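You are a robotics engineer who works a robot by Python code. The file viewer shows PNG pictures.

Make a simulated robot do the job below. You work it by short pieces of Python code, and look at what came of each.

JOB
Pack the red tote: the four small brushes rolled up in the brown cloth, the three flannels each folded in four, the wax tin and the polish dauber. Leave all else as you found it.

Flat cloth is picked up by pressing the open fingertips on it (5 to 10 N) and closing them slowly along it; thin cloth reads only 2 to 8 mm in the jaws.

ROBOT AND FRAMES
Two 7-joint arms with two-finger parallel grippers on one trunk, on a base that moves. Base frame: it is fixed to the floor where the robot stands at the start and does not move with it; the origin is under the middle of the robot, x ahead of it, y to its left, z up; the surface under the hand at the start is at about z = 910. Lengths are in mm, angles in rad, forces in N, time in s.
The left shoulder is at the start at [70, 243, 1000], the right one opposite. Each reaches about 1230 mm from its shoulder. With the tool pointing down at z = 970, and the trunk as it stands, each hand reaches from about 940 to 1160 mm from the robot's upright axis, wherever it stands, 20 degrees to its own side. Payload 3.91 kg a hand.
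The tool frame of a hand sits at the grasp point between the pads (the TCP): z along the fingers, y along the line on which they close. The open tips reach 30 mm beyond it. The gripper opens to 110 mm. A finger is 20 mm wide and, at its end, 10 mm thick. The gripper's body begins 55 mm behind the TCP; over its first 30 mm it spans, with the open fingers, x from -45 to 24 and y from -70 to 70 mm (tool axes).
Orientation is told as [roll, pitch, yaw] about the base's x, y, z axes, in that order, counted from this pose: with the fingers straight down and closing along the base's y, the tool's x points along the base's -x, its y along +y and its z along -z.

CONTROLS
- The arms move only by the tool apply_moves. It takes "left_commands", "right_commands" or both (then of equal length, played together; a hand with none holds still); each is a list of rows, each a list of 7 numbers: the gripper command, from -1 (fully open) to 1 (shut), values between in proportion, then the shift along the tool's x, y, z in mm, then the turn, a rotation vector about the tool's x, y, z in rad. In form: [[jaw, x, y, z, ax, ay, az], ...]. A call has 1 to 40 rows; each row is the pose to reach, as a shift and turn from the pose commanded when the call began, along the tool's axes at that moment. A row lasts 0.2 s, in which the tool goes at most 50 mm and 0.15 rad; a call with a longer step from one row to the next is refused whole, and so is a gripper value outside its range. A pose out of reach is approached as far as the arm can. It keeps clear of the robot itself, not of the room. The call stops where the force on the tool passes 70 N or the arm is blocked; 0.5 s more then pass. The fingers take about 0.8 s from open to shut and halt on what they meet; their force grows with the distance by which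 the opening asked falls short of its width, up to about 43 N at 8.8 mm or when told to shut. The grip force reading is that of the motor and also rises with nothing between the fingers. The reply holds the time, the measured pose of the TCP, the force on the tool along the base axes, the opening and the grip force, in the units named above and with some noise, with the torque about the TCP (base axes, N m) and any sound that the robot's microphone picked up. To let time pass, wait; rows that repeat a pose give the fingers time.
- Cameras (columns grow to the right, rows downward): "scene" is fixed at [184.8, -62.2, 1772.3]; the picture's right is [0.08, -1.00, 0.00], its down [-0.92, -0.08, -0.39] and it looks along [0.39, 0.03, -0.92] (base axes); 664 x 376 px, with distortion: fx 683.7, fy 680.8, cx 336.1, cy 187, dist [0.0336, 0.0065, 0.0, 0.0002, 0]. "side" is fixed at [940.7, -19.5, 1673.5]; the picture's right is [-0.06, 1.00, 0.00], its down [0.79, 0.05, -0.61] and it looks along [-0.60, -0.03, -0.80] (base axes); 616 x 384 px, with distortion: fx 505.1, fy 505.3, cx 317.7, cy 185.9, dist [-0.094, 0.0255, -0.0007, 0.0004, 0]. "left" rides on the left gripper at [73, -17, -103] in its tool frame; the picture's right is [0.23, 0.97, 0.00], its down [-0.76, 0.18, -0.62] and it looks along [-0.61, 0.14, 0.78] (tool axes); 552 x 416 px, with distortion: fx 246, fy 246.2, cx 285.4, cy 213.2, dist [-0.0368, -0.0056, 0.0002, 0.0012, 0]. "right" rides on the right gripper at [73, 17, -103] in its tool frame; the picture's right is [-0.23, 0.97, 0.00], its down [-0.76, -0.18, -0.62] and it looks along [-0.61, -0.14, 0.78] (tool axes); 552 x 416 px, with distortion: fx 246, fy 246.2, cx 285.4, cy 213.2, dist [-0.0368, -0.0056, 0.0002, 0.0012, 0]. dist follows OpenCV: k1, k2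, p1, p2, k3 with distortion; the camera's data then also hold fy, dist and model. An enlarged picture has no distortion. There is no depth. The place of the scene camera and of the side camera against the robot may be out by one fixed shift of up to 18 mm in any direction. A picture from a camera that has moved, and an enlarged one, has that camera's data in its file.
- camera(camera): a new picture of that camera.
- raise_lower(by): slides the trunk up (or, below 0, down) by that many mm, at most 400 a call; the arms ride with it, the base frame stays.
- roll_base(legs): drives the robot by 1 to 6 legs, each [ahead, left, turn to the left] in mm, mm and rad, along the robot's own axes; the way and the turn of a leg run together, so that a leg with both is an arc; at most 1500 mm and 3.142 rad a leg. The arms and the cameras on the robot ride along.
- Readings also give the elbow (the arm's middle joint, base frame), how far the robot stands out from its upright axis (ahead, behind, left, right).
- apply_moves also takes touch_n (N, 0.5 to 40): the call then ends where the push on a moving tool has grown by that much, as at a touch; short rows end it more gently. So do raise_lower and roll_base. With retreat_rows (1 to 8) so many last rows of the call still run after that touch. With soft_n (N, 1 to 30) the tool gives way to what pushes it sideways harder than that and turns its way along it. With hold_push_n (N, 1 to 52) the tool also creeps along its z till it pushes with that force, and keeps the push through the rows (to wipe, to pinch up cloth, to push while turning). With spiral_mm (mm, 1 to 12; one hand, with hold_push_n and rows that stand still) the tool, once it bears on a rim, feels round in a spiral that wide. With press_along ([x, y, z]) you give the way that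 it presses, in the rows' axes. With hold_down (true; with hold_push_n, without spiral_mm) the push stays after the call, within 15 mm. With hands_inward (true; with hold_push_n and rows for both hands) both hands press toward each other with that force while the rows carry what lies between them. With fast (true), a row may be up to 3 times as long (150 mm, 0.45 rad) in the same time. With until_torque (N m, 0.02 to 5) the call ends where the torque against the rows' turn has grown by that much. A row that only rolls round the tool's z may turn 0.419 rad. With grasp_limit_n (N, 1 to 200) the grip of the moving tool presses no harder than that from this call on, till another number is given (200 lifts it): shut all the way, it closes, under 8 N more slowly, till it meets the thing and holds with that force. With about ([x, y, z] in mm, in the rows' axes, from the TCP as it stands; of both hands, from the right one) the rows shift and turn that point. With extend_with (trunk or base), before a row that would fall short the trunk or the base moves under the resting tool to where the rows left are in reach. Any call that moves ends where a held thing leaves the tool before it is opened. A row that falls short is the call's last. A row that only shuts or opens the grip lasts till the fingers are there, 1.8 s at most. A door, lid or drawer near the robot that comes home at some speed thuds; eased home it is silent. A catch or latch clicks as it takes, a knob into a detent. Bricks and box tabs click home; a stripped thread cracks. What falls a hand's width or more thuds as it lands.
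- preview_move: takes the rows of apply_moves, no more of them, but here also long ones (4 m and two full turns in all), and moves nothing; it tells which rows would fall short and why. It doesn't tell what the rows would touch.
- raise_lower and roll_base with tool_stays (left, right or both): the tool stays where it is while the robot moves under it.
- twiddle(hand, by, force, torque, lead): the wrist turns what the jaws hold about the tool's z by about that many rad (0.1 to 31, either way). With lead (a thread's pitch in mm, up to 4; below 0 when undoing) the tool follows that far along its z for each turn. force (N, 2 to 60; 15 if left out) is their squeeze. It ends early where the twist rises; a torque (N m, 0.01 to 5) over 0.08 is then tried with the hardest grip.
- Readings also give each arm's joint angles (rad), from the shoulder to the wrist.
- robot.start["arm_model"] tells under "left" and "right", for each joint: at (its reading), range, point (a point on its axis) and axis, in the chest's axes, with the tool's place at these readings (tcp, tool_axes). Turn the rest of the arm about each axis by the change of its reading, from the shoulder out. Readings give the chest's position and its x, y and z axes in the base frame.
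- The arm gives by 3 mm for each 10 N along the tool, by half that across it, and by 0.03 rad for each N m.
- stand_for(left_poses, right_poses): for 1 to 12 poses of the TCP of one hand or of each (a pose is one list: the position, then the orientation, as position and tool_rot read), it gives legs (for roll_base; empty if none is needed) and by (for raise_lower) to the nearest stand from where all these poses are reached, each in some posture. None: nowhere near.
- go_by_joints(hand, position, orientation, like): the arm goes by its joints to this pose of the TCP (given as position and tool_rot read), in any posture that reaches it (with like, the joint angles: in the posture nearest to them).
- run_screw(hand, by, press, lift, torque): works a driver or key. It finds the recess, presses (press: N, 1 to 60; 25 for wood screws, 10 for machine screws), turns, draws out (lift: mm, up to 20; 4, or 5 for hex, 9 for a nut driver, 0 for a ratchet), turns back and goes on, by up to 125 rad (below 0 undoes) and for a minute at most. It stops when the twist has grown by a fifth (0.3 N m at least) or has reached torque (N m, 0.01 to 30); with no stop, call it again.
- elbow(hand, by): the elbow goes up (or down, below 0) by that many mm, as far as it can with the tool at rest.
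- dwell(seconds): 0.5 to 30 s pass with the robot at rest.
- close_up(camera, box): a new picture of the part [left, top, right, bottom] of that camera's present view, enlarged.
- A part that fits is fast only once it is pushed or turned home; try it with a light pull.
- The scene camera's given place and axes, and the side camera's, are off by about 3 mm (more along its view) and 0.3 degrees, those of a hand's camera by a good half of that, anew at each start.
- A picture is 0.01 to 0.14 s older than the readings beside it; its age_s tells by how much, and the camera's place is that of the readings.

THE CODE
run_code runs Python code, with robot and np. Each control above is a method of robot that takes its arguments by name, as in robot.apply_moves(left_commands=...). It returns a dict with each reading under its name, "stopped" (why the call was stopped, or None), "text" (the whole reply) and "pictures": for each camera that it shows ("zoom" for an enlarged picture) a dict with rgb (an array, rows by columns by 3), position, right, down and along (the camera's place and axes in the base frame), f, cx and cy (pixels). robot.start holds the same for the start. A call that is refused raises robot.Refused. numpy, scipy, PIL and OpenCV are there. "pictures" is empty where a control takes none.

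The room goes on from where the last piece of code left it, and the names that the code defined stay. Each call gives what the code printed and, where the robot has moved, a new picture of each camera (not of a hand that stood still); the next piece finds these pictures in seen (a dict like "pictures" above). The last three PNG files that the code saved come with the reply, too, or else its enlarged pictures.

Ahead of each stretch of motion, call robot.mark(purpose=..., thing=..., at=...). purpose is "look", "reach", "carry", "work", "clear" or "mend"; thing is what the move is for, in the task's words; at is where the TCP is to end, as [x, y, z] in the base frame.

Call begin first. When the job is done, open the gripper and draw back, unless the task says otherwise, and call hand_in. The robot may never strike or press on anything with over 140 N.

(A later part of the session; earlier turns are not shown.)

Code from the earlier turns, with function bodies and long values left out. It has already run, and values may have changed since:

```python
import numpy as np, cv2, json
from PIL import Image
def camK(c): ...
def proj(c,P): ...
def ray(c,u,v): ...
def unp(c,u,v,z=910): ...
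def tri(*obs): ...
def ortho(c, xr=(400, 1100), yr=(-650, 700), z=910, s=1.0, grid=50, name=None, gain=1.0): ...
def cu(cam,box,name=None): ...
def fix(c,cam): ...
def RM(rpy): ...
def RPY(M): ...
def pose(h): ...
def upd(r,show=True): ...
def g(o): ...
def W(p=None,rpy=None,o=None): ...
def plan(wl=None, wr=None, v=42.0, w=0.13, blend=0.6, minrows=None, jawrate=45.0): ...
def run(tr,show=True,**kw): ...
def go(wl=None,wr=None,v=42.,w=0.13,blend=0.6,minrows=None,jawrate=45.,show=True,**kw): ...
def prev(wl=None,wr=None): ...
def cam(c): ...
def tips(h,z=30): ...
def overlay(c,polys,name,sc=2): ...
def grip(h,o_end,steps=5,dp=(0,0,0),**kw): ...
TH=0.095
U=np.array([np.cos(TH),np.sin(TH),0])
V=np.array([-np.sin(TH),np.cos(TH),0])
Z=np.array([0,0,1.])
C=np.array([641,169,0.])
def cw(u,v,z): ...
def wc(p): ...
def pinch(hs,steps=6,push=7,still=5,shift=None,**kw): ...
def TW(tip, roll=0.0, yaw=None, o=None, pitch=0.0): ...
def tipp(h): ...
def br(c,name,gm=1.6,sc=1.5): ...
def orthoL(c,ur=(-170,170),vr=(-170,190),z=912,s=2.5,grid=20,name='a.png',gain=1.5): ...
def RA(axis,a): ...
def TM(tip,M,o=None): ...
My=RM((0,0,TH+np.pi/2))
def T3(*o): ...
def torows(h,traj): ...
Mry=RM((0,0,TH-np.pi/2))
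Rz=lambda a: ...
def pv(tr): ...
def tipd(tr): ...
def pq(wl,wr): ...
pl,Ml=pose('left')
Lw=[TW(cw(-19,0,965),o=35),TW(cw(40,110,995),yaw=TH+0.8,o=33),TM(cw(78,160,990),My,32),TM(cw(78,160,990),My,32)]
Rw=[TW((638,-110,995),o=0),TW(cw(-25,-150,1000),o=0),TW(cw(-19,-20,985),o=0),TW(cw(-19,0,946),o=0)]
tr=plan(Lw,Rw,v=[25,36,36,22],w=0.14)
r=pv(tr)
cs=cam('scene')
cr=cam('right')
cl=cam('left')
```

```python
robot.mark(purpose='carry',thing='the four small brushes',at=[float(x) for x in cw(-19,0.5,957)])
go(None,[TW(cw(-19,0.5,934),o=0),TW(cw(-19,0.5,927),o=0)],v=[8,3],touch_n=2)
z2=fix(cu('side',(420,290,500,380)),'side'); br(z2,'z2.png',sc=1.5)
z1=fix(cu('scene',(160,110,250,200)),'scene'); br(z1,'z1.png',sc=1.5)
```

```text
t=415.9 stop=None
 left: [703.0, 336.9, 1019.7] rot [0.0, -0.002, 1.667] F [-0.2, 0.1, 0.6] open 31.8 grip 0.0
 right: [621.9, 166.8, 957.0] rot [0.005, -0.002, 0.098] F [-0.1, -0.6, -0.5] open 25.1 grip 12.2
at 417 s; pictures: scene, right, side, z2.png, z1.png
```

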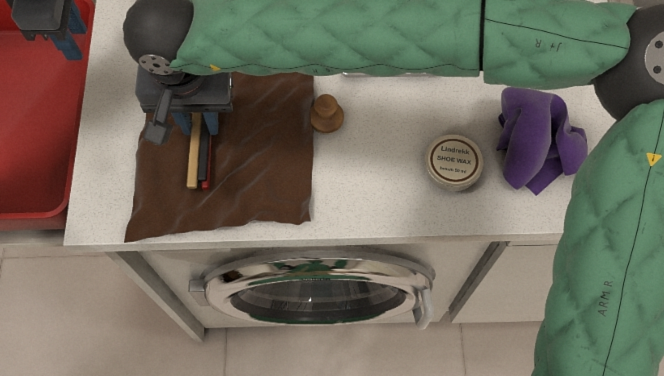

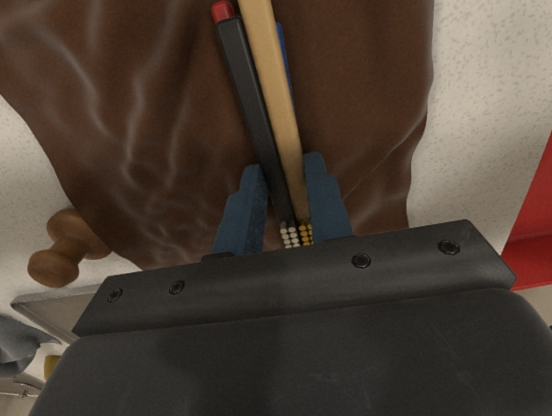

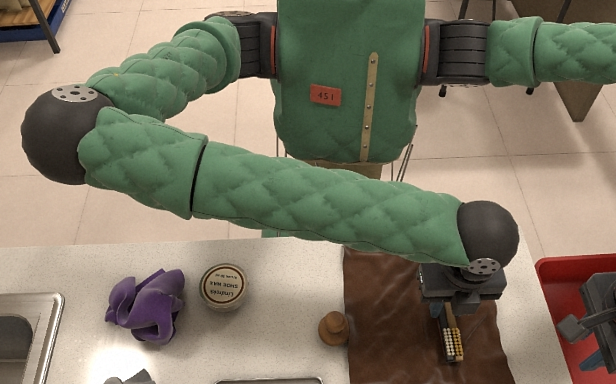

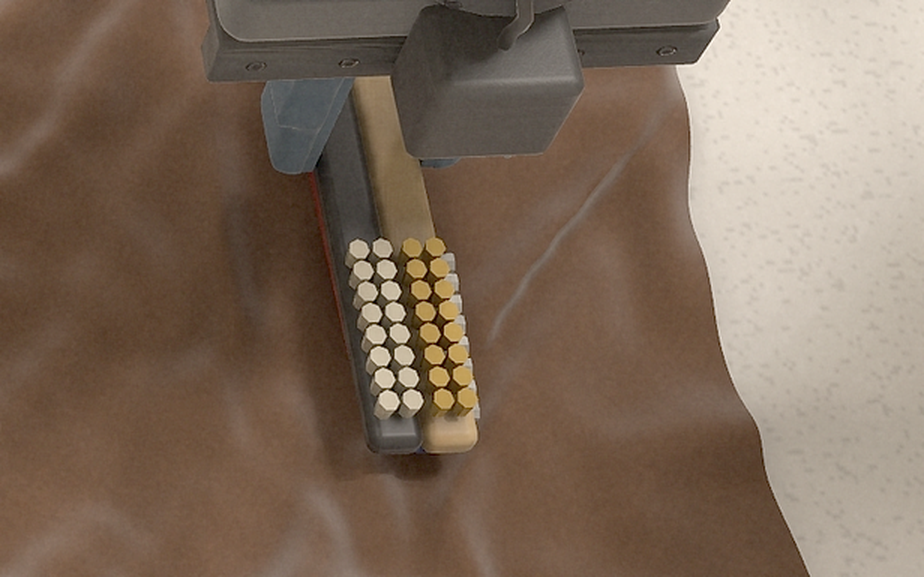

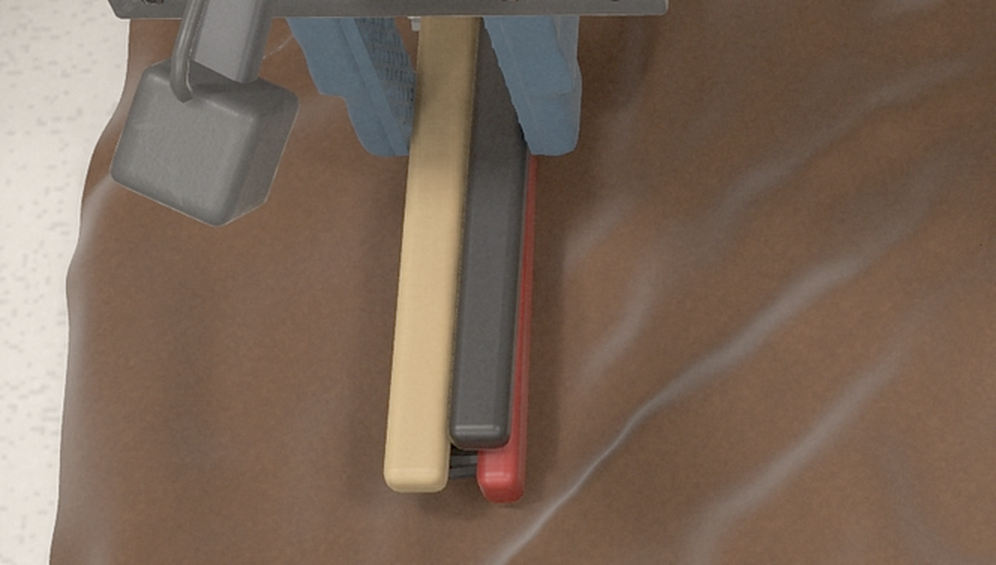

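```python
robot.mark(purpose='clear',thing='the four small brushes',at=[float(x) for x in cw(-19,0,1005)])
pr,Mr=pose('right')
run({'right':[(pr,Mr,36)]*2},grasp_limit_n=200,show=False)
robot.mark(purpose='reach',thing='brown cloth',at=[float(x) for x in cw(-148,80,948)])
Lw=[TM(cw(78,160,990),My,32),TM(cw(78,150,985),My,32),TM(cw(77,79,950),My,32),TM(cw(77,78,918),My,32)]
Rw=[TW(cw(-19,0,972),o=36),TW(cw(-110,30,985),yaw=TH-0.9,o=33),TM(cw(-148,81,950),Mry,32),TM(cw(-148,81,918),Mry,32)]
tr=plan(Lw,Rw,v=[25,36,36,18],w=0.14); r=pv(tr)
if 'every row' in r['text']: run(tr)
cs=cam('scene'); cr=cam('right'); cl=cam('left')
orthoL(cs,ur=(-200,170),vr=(-200,200),name='a.png'); orthoL(cr,ur=(-200,-60),vr=(20,140),z=913,s=4,grid=10,name='b.png'); orthoL(cl,ur=(-20,130),vr=(-40,130),z=913,s=4,grid=10,name='c.png')
```

```text
every row is in reach
t=421.5 stop=None
 left: [710.6, 253.1, 948.2] rot [0.002, -0.002, 1.665] F [-0.3, 0.0, 0.2] open 31.8 grip 0.2
 right: [485.7, 235.0, 947.5] rot [0.0, -0.003, -1.471] F [-0.7, -0.1, -0.3] open 33.1 grip 0.1
at 422 s; pictures: scene, right, left, side, a.png, b.png, c.png
```

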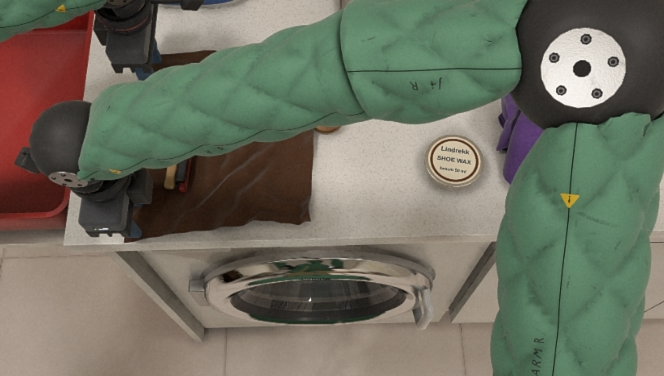

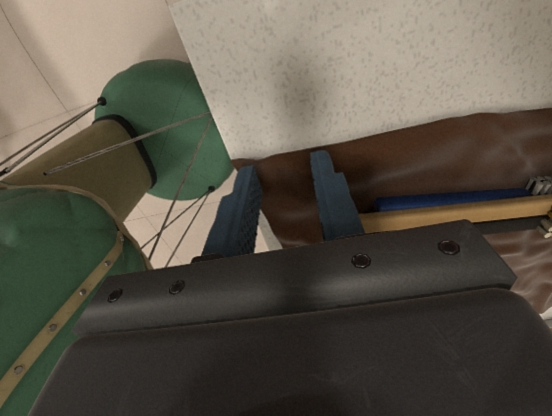

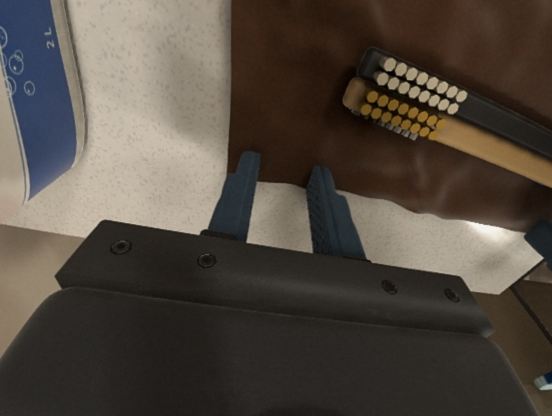

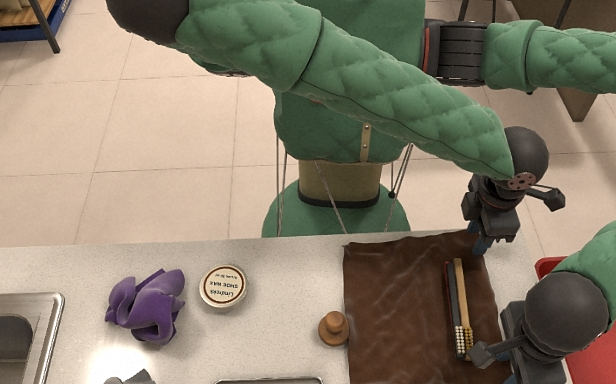

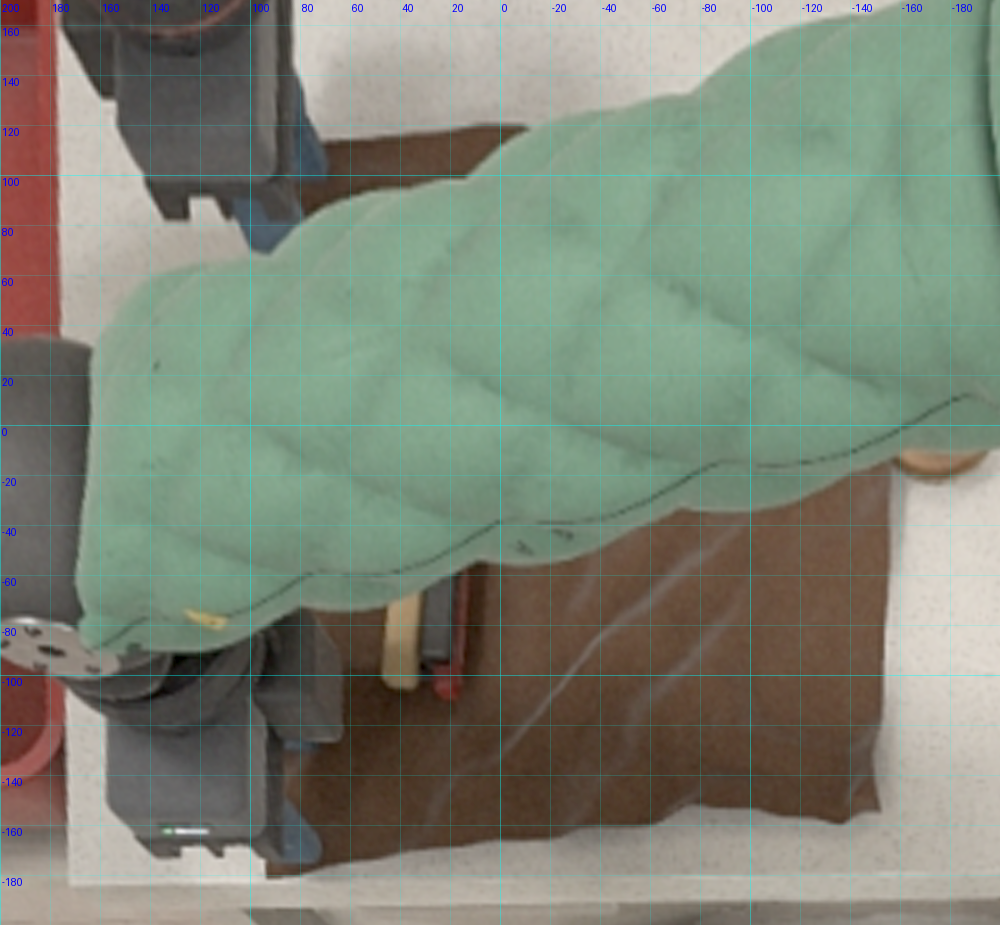

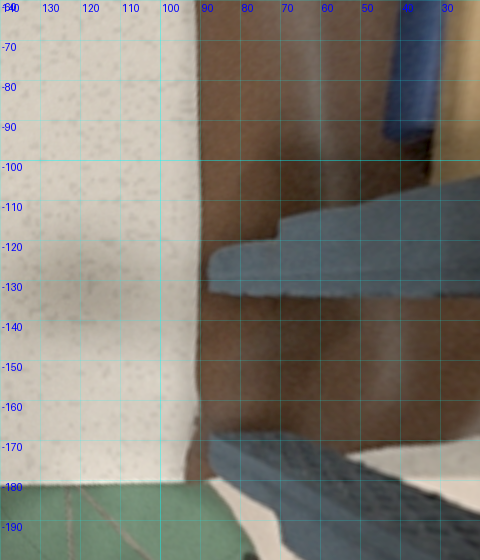

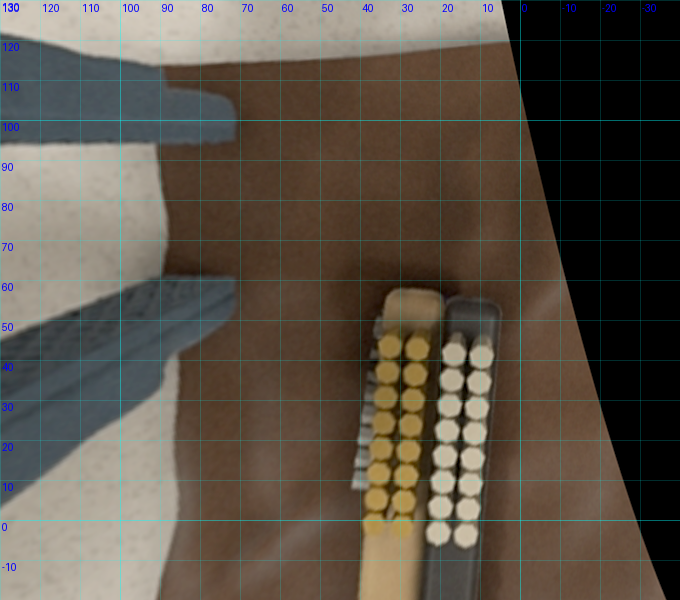

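```python
cl2=cam('left'); z1=cu('left',(330,30,552,200)); br(z1,'z1.png',sc=1.5)
z2=fix(cu('side',(420,240,520,380)),'side'); br(z2,'z2.png',sc=2)
print(np.abs(cl2['rgb'].astype(int)-cl['rgb']).mean())
z3=cu('right',(350,130,552,260)); br(z3,'z3.png',sc=1.5)
```

```text
6.399426038182832
at 425 s; pictures: z1.png, z2.png, z3.png
```

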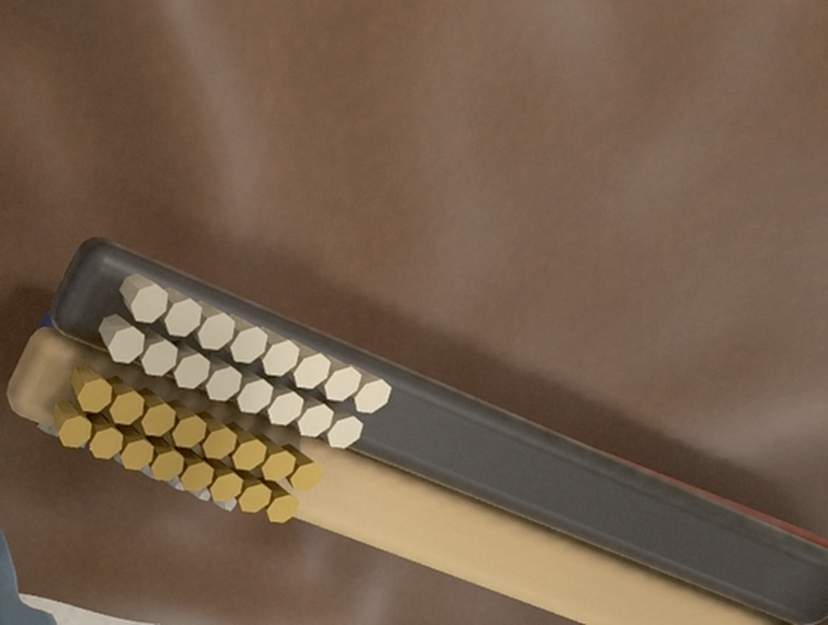

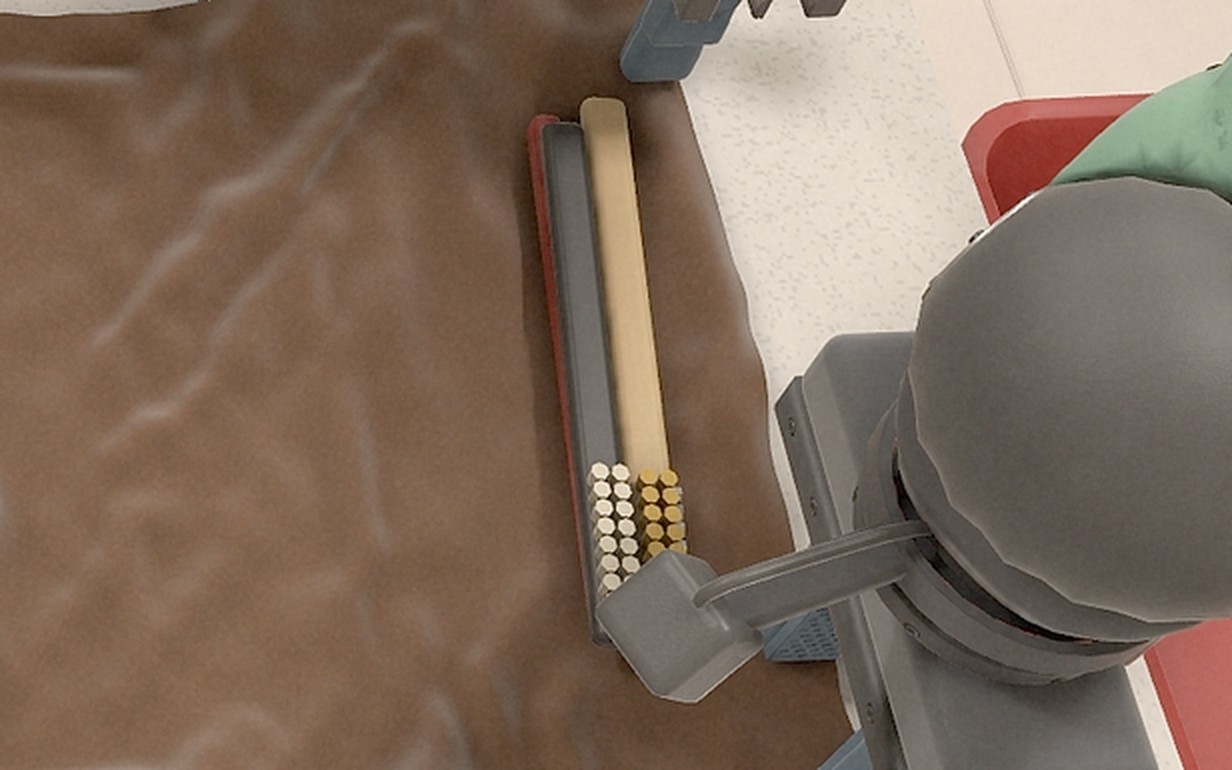

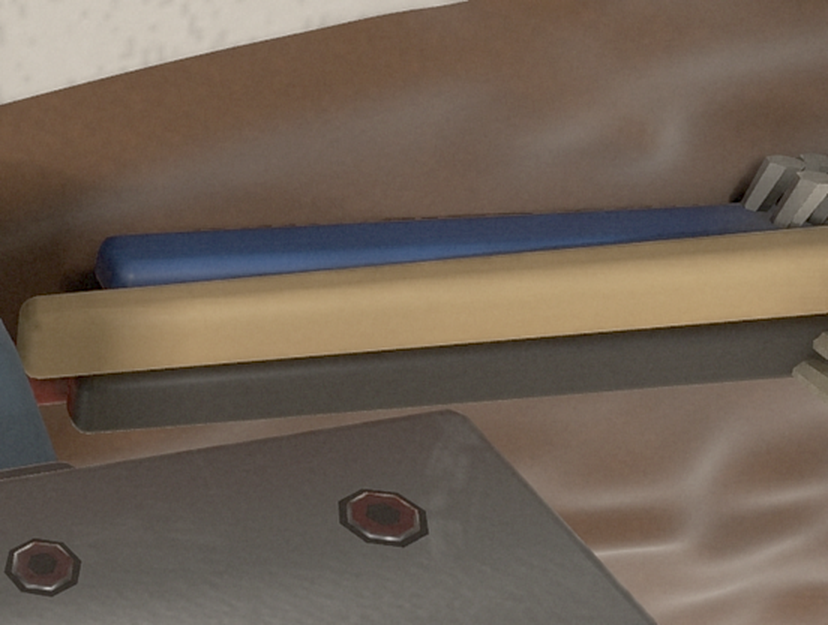

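```python
cl3=cam('left')
ims=[orthoL(c,ur=(-60,80),vr=(-10,100),z=933,s=4,grid=10,name=None) for c in (cl,cl2,cl3)]
Image.fromarray(np.hstack([np.array(i) for i in ims])).save('a.png')
```

```text
at 425 s; pictures: a.png
```

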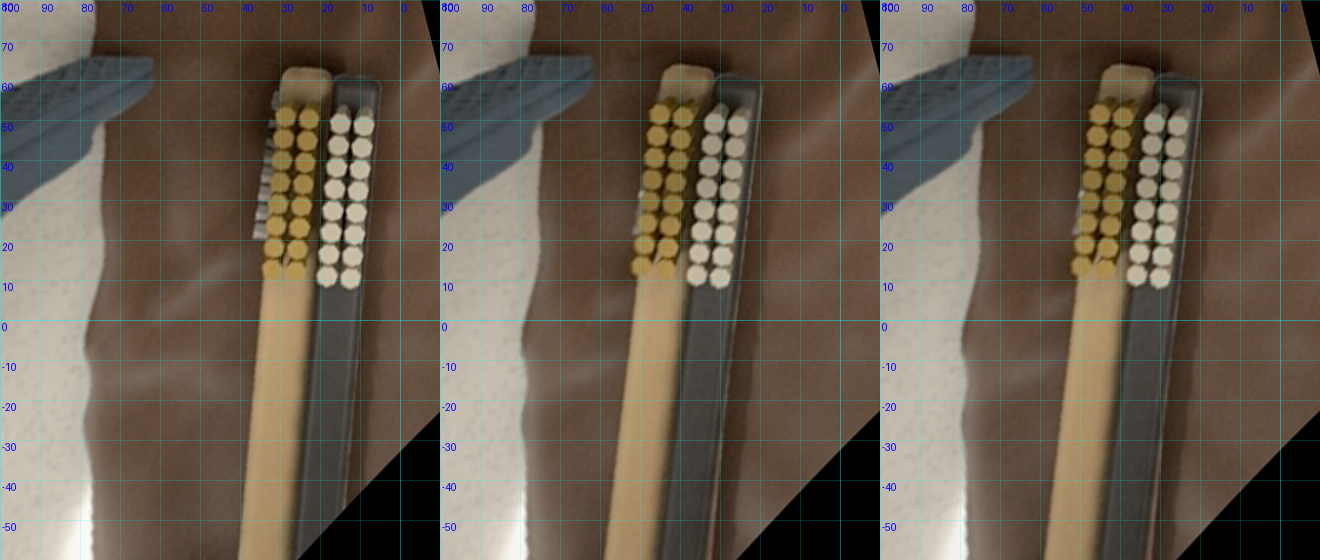

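```python
def tanv(c,u0=-70,u1=-30,z=933):
    us=np.arange(u0,u1,1.); vs=np.arange(-70,100,1.)
    VV,UU=np.meshgrid(vs,us); P=C+UU[...,None]*U+VV[...,None]*V+z*Z
    uv=proj(c,P).astype(np.float32); im=cv2.remap(np.ascontiguousarray(c['rgb']),uv[...,0],uv[...,1],cv2.INTER_LINEAR).astype(float).mean(0)
    m=(im[:,0]>125)&(im[:,0]-im[:,2]>45)&(im[:,1]>95)
    return (float(np.median(vs[m])) if m.sum()>=4 else None), m.sum()
print(tanv(cam('side')))
Lw=[TM(cw(74,90,920),My,32),TM(cw(48,92,920),My,32),TM(cw(48,-2,920),My,32),TM(cw(50,10,921),My,32),TM(cw(77,78,922),My,32),TM(cw(77,78,916),My,32)]
Rw=[TM(cw(-144,95,920),Mry,33),TM(cw(-108,95,920),Mry,33),TM(cw(-108,-2,920),Mry,33),TM(cw(-112,10,921),Mry,33),TM(cw(-148,81,922),Mry,33),TM(cw(-148,81,916),Mry,33)]
trp=plan(Lw,Rw,v=[30,35,18,20,40,10],blend=0.4,minrows=[1,1,4,1,2,1]); print(len(trp['left']))
print(robot.preview_move(**{h+'_commands':torows(h,t) for h,t in trp.items()})['text'])
```

```text
(49.5, np.int64(10))
14
every row is in reach
at 425 s; pictures: scene, side
```

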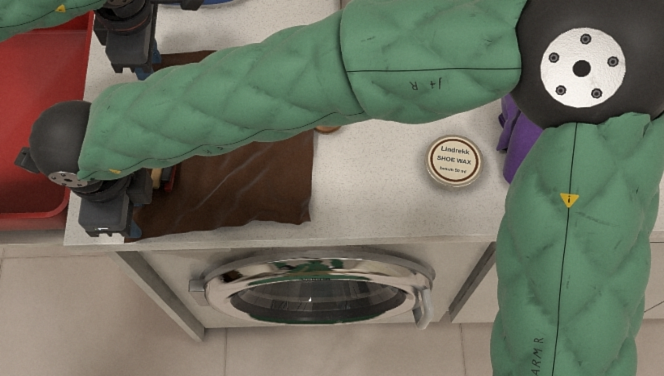

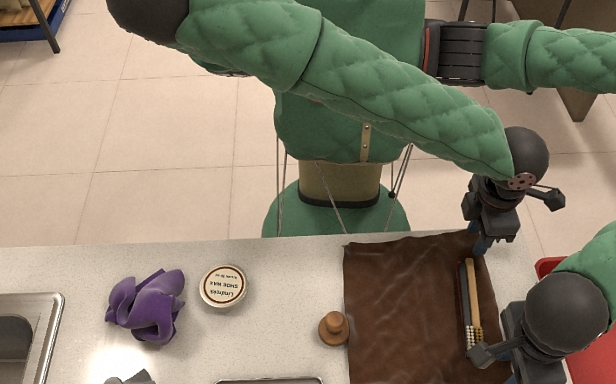

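```python
Lw=[TM(cw(74,90,920),My,32),TM(cw(48,92,920),My,32),TM(cw(48,1,920),My,32),TM(cw(50,14,921),My,32),TM(cw(77,78,922),My,32),TM(cw(77,78,916),My,32)]
Rw=[TM(cw(-144,95,920),Mry,33),TM(cw(-108,95,920),Mry,33),TM(cw(-108,-3,920),Mry,33),TM(cw(-112,10,921),Mry,33),TM(cw(-148,81,922),Mry,33),TM(cw(-148,81,916),Mry,33)]
trp=plan(Lw,Rw,v=[30,35,18,20,40,10],blend=0.4,minrows=[1,1,4,1,2,1])
robot.mark(purpose='mend',thing='the four small brushes',at=[float(x) for x in cw(48,1,950)])
run(trp)
c1=cam('side'); v1=tanv(c1); print('after push',v1)
robot.mark(purpose='reach',thing='brown cloth',at=[float(x) for x in cw(77,78,942)])
r=pinch(['left','right'],steps=6,push=8,still=4,shift={'left':-7*U,'right':12*U})
c2=cam('side'); v2=tanv(c2); print('after pinch',v2)
ok=r['left_opening']>1.0 and r['right_opening']>1.0 and v2[0] is not None
if ok:
    sc=v2[0]-6.3   # stack centre
    ve=min(sc-12,-12)
    uL,uR=71,-137
    robot.mark(purpose='work',thing='brown cloth',at=[float(x) for x in cw(uL,ve-20,970)])
    Lw=[TM(cw(uL,68,945),RA(U,0.15)@My,0),TM(cw(uL,(68+ve)/2,972),RA(U,0.5)@My,0),TM(cw(uL,ve,952),RA(U,0.8)@My,0)]
    Rw=[TM(cw(uR,71,945),RA(U,0.15)@Mry,0),TM(cw(uR,(68+ve)/2,968),RA(U,0.5)@Mry,0),TM(cw(uR,ve-6,942),RA(U,0.8)@Mry,0)]
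    go(Lw,Rw,v=20,w=0.11)
cs=cam('scene'); cd=cam('side'); cr=cam('right'); cl=cam('left')
br(c1,'z1.png',sc=1.5); br(cl,'zl.png'); br(cr,'zr.png')
```

```text
t=428.4 stop=None
 left: [709.9, 254.1, 946.1] rot [0.0, 0.0, 1.667] F [-0.2, 0.2, 0.3] open 31.8 grip 0.1
 right: [485.6, 235.4, 945.8] rot [0.0, 0.005, -1.48] F [-0.6, -0.3, -0.4] open 33.1 grip 0.1
after push (-11.5, np.int64(12))
t=430.9 stop=None
 left: [703.4, 253.7, 941.0] rot [-0.005, 0.009, 1.667] F [1.5, -0.3, 8.5] open 1.3 grip 40.7
 right: [497.7, 237.3, 941.5] rot [-0.003, 0.002, -1.482] F [-2.1, -0.3, 6.3] open 2.0 grip 39.9
after pinch (1.0, np.int64(11))
t=434.4 stop=None
 left: [715.0, 136.9, 971.2] rot [0.007, -0.805, 1.66] F [0.1, 0.7, 0.2] open 1.3 grip 41.3
 right: [509.4, 110.3, 961.2] rot [0.011, 0.798, -1.466] F [0.7, -1.3, 1.5] open 1.9 grip 39.4
at 435 s; pictures: scene, right, left, side, z1.png, zl.png, zr.png
```

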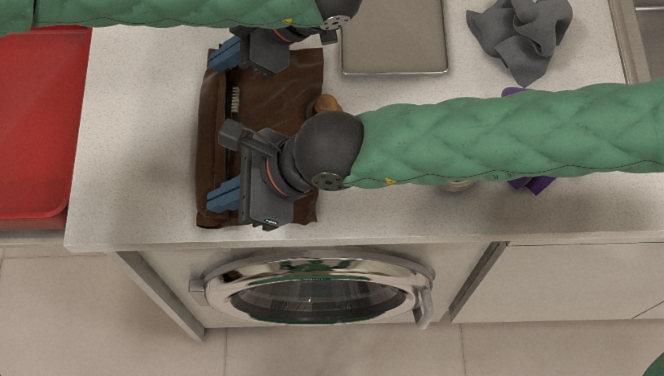

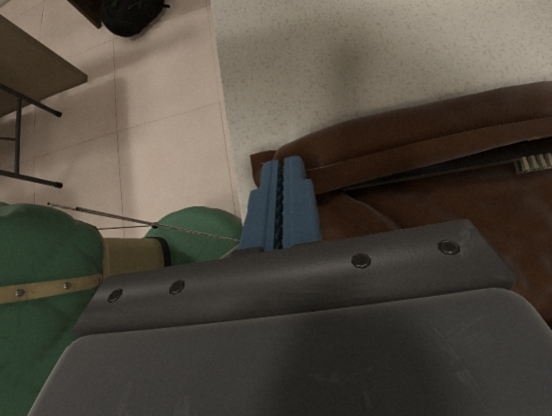

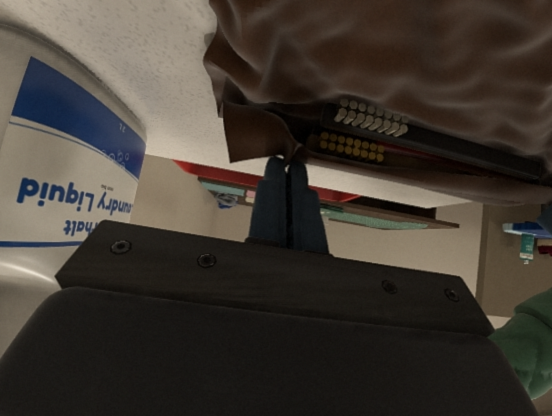

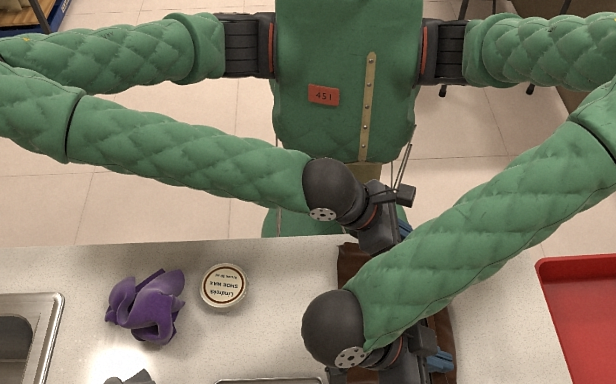

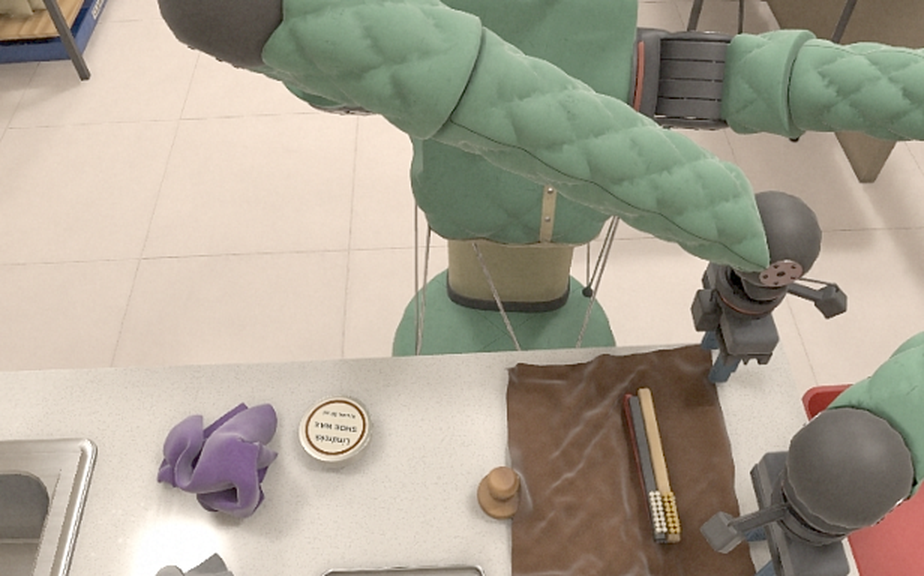

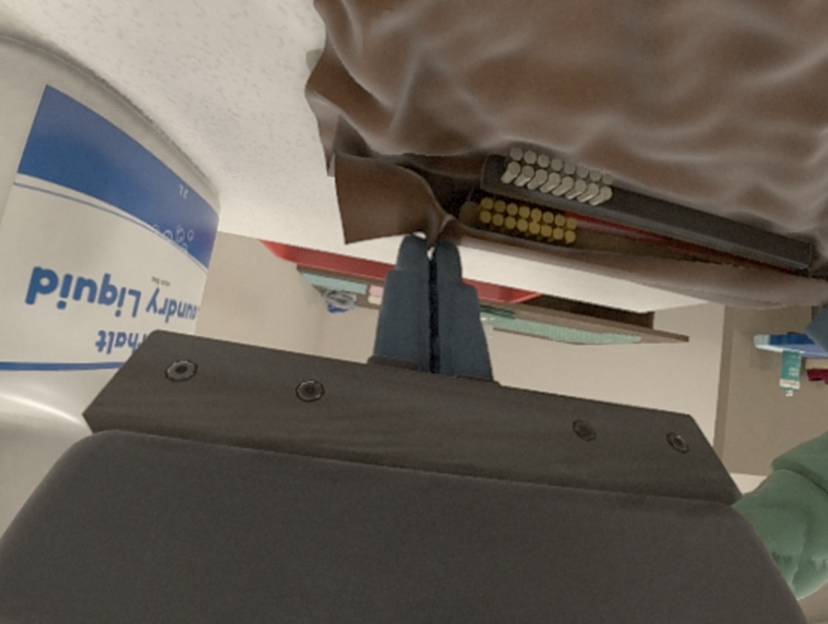

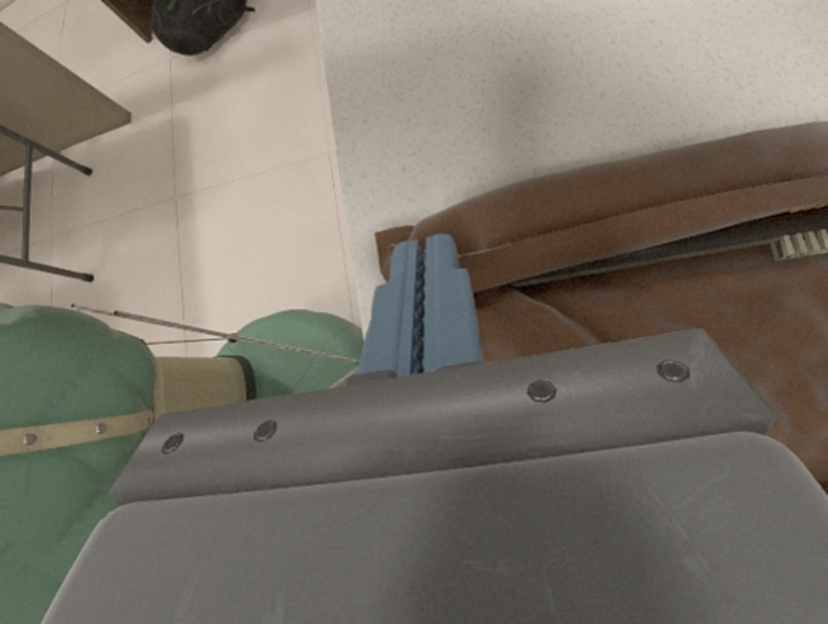

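```python
z1=fix(cu('scene',(170,30,350,240)),'scene'); orthoL(z1,ur=(-190,140),vr=(-200,60),z=920,s=3,name='a.png',gain=1.8)
z2=cu('left',(200,60,552,220)); br(z2,'z2.png',gm=2.2,sc=2)
z3=cu('right',(230,60,552,230)); br(z3,'z3.png',gm=2.0,sc=2)
```

```text
at 435 s; pictures: a.png, z2.png, z3.png
```

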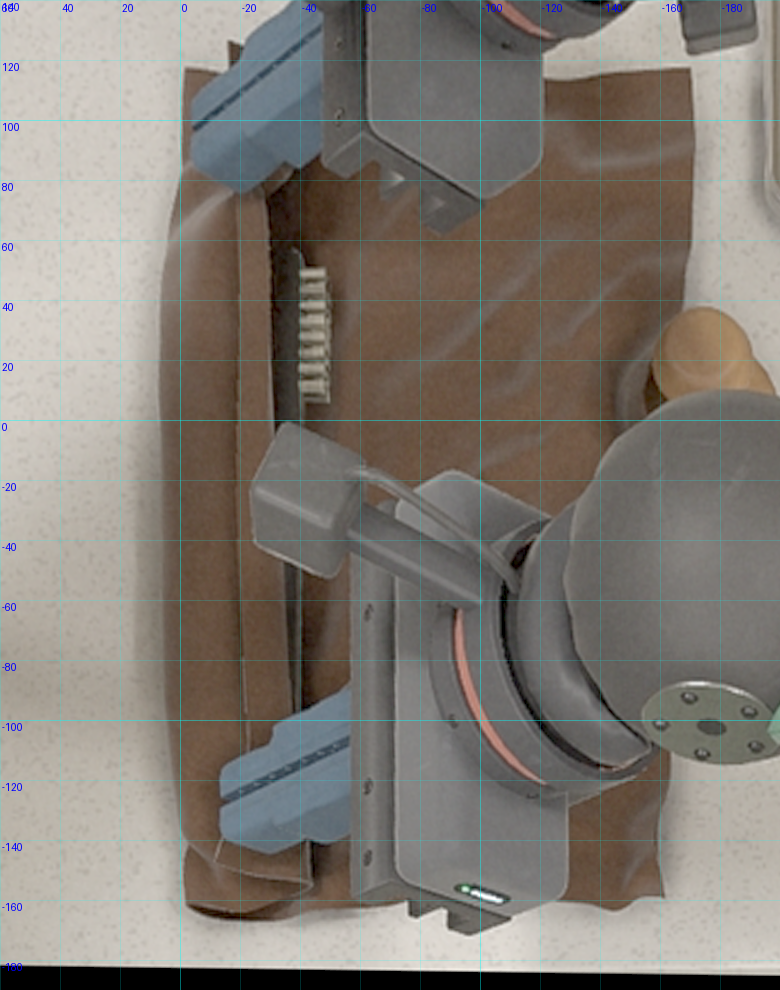

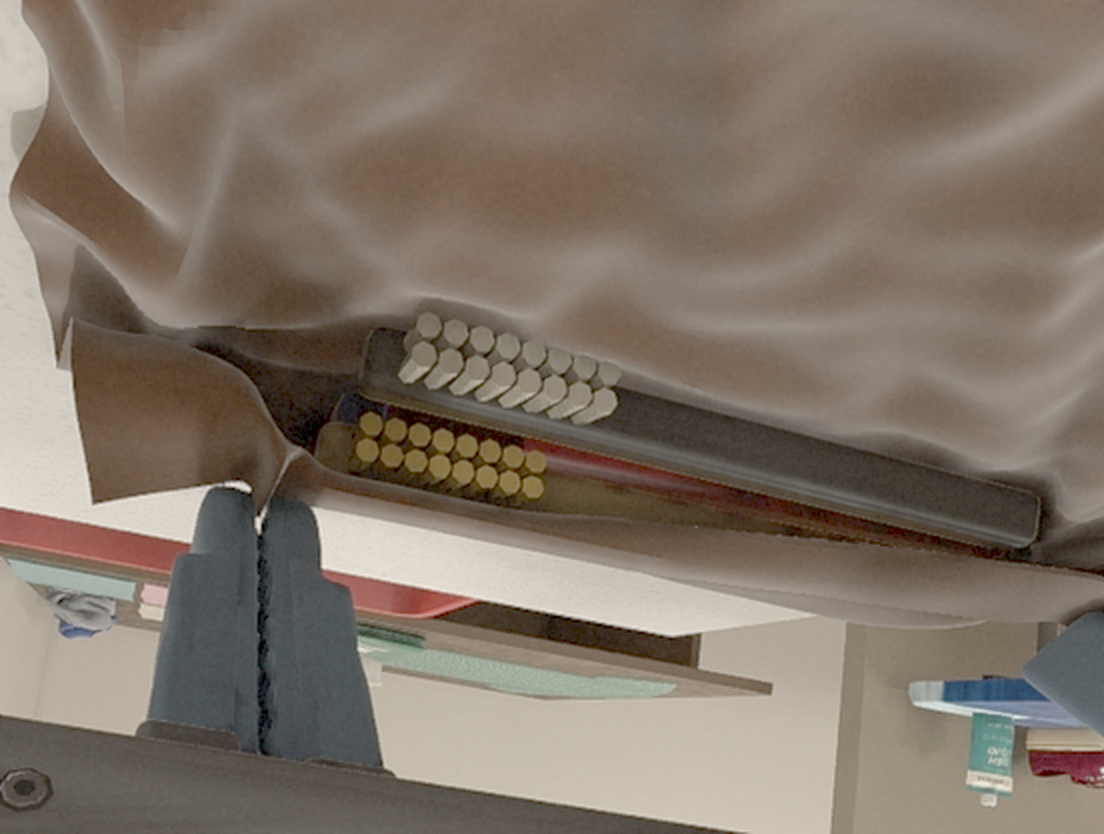

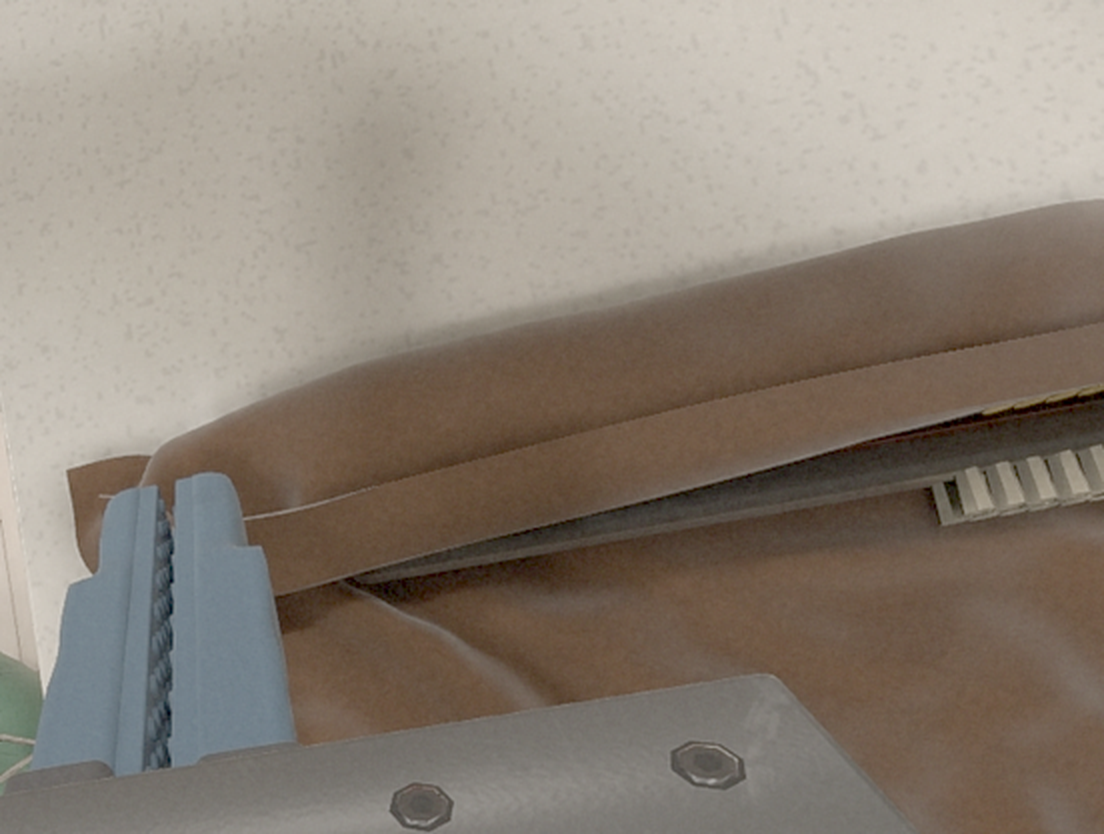

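```python
robot.mark(purpose='clear',thing='brown cloth',at=[float(x) for x in cw(75,-70,1000)])
pl,Ml=pose('left');pr,Mr=pose('right')
run({'left':[(pl-3*Z,Ml,22)]*3,'right':[(pr-3*Z,Mr,22)]*3},show=False)
robot.mark(purpose='reach',thing='brown cloth',at=[float(x) for x in cw(88,-160,948)])
Lw=[TM(cw(73,-45,972),RA(U,0.7)@My,28),TM(cw(86,-140,965),RA(U,0.15)@My,32),TM(cw(88,-159,940),My,32),TM(cw(88,-159,921),My,32)]
Rw=[TM(cw(-137,-50,965),RA(U,0.7)@Mry,28),TM(cw(-133,-135,960),RA(U,0.15)@Mry,32),TM(cw(-132,-150,940),Mry,32),TM(cw(-132,-150,921),Mry,32)]
tr=plan(Lw,Rw,v=[25,36,25,14],w=0.14); r=pv(tr)
if 'every row' in r['text']: run(tr)
cs=cam('scene'); cr=cam('right'); cl=cam('left')
orthoL(cs,ur=(-200,170),vr=(-220,100),name='a.png'); orthoL(cr,ur=(-200,-40),vr=(-200,20),z=913,s=4,grid=10,name='b.png'); orthoL(cl,ur=(-20,140),vr=(-220,-80),z=913,s=4,grid=10,name='c.png')
```

```text
every row is in reach
t=439.1 stop=None
 left: [743.3, 19.7, 951.3] rot [-0.002, -0.005, 1.668] F [-0.1, 0.1, 0.2] open 32.3 grip 0.1
 right: [524.2, 6.7, 950.8] rot [-0.002, 0.004, -1.475] F [-0.5, -0.3, -0.3] open 31.9 grip 0.2
at 439 s; pictures: scene, right, left, side, a.png, b.png, c.png
```

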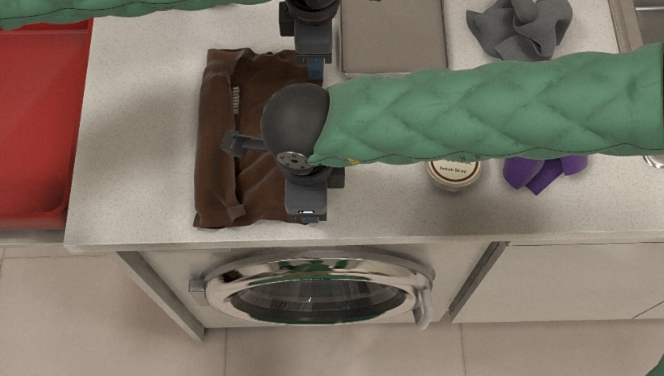

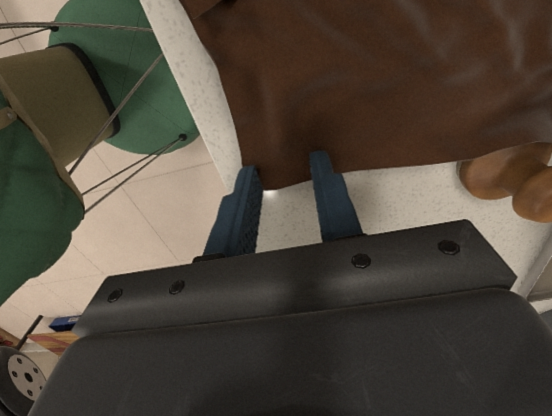

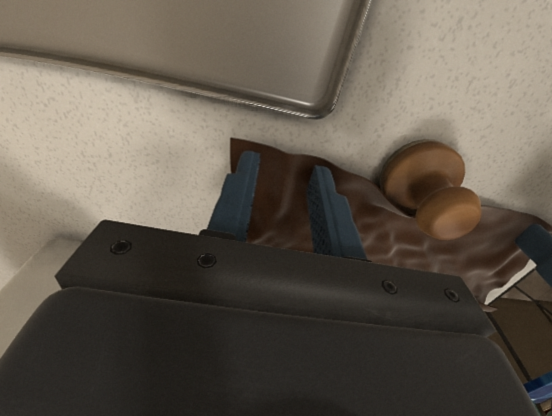

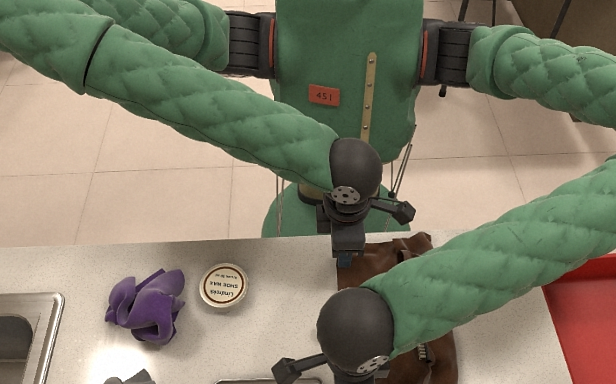

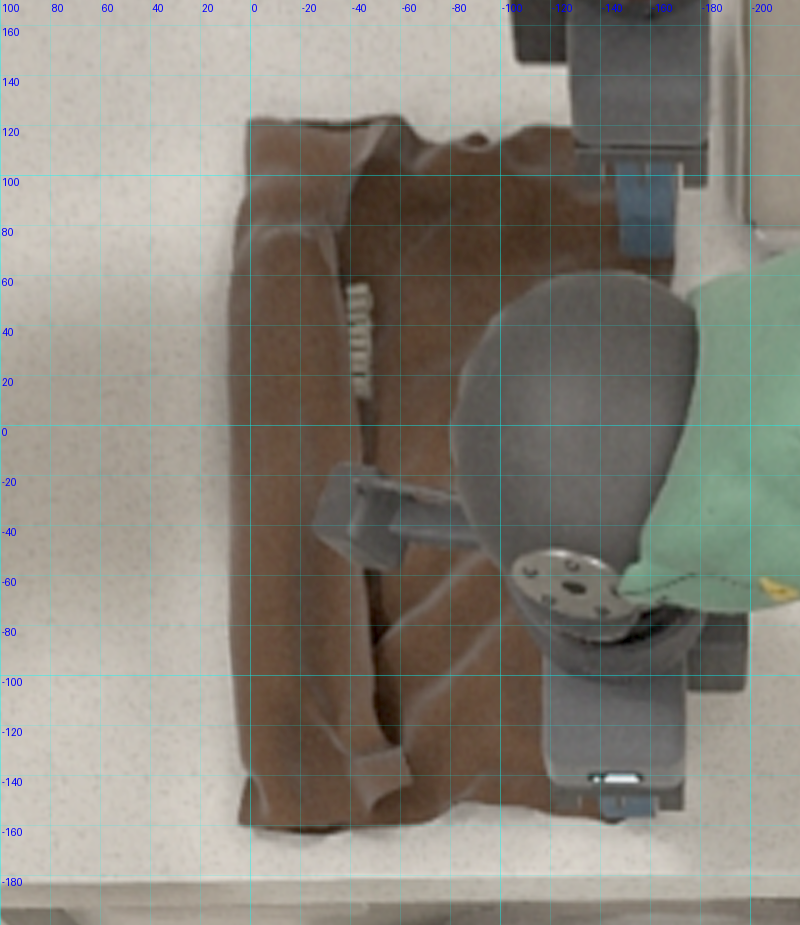

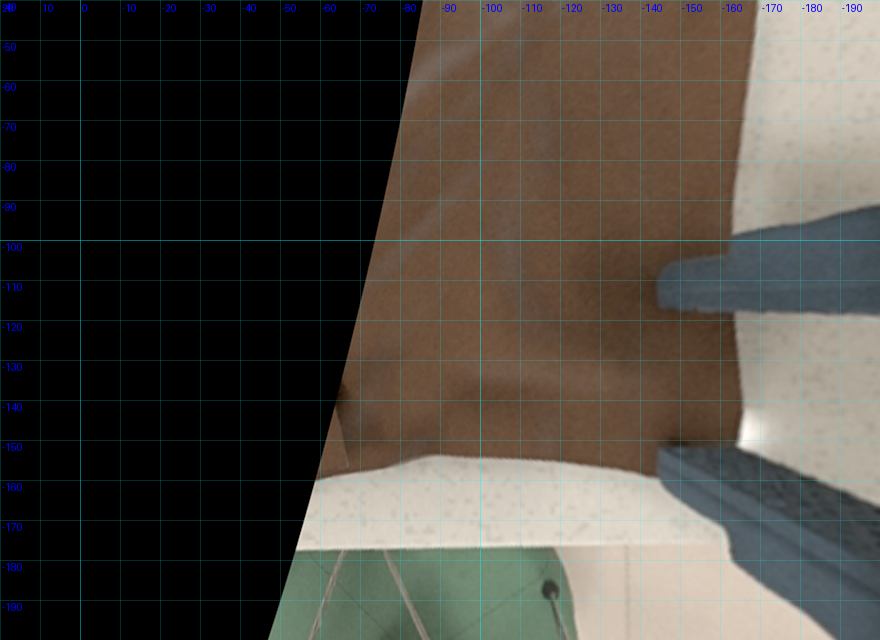

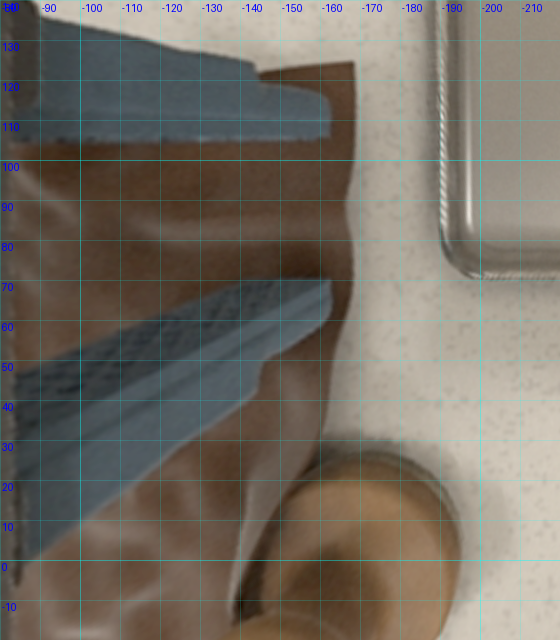

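```python
robot.mark(purpose='reach',thing='brown cloth',at=[float(x) for x in cw(92,-157,942)])
go([TM(cw(92,-157,916),My,32)],[TM(cw(-131,-153,916),Mry,32)],v=10,show=False)
r=pinch(['left','right'],steps=6,push=8,still=3,shift={'left':-7*U,'right':9*U})
if r['left_opening']>1.0 and r['right_opening']>1.0:
    uL,uR=86,-123
    robot.mark(purpose='work',thing='brown cloth',at=[float(x) for x in cw(uL,48,946)])
    path=[(-146,945,0),(-115,985,-0.15),(-60,1005,-0.35),(-5,985,-0.6),(24,948,-0.8),(28,927,-0.8)]
    Lw=[TM(cw(uL,v,z),RA(U,a)@My,0) for v,z,a in path]; Rw=[TM(cw(uR,v+2,z-2),RA(U,a)@Mry,0) for v,z,a in path]
    go(Lw,Rw,v=24,w=0.11)
cs=cam('scene'); cd=cam('side'); cr=cam('right'); cl=cam('left')
orthoL(cs,ur=(-200,170),vr=(-220,150),z=925,name='a.png'); br(cl,'zl.png'); br(cr,'zr.png')
```

```text
t=442.7 stop=None
 left: [740.9, 20.6, 941.3] rot [-0.007, 0.005, 1.658] F [1.0, 0.5, 7.2] open 5.6 grip 5.3
 right: [534.1, 5.8, 941.5] rot [-0.002, 0.0, -1.475] F [-2.1, -1.0, 6.7] open 1.9 grip 42.8
t=446.9 stop=None
 left: [721.3, 225.3, 947.1] rot [0.011, 0.803, 1.681] F [-0.2, 0.1, 0.9] open 2.2 grip 43.3
 right: [513.3, 207.9, 944.7] rot [0.005, -0.801, -1.475] F [0.1, 2.4, -0.2] open 1.9 grip 43.4
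at 447 s; pictures: scene, right, left, side, a.png, zl.png, zr.png
```

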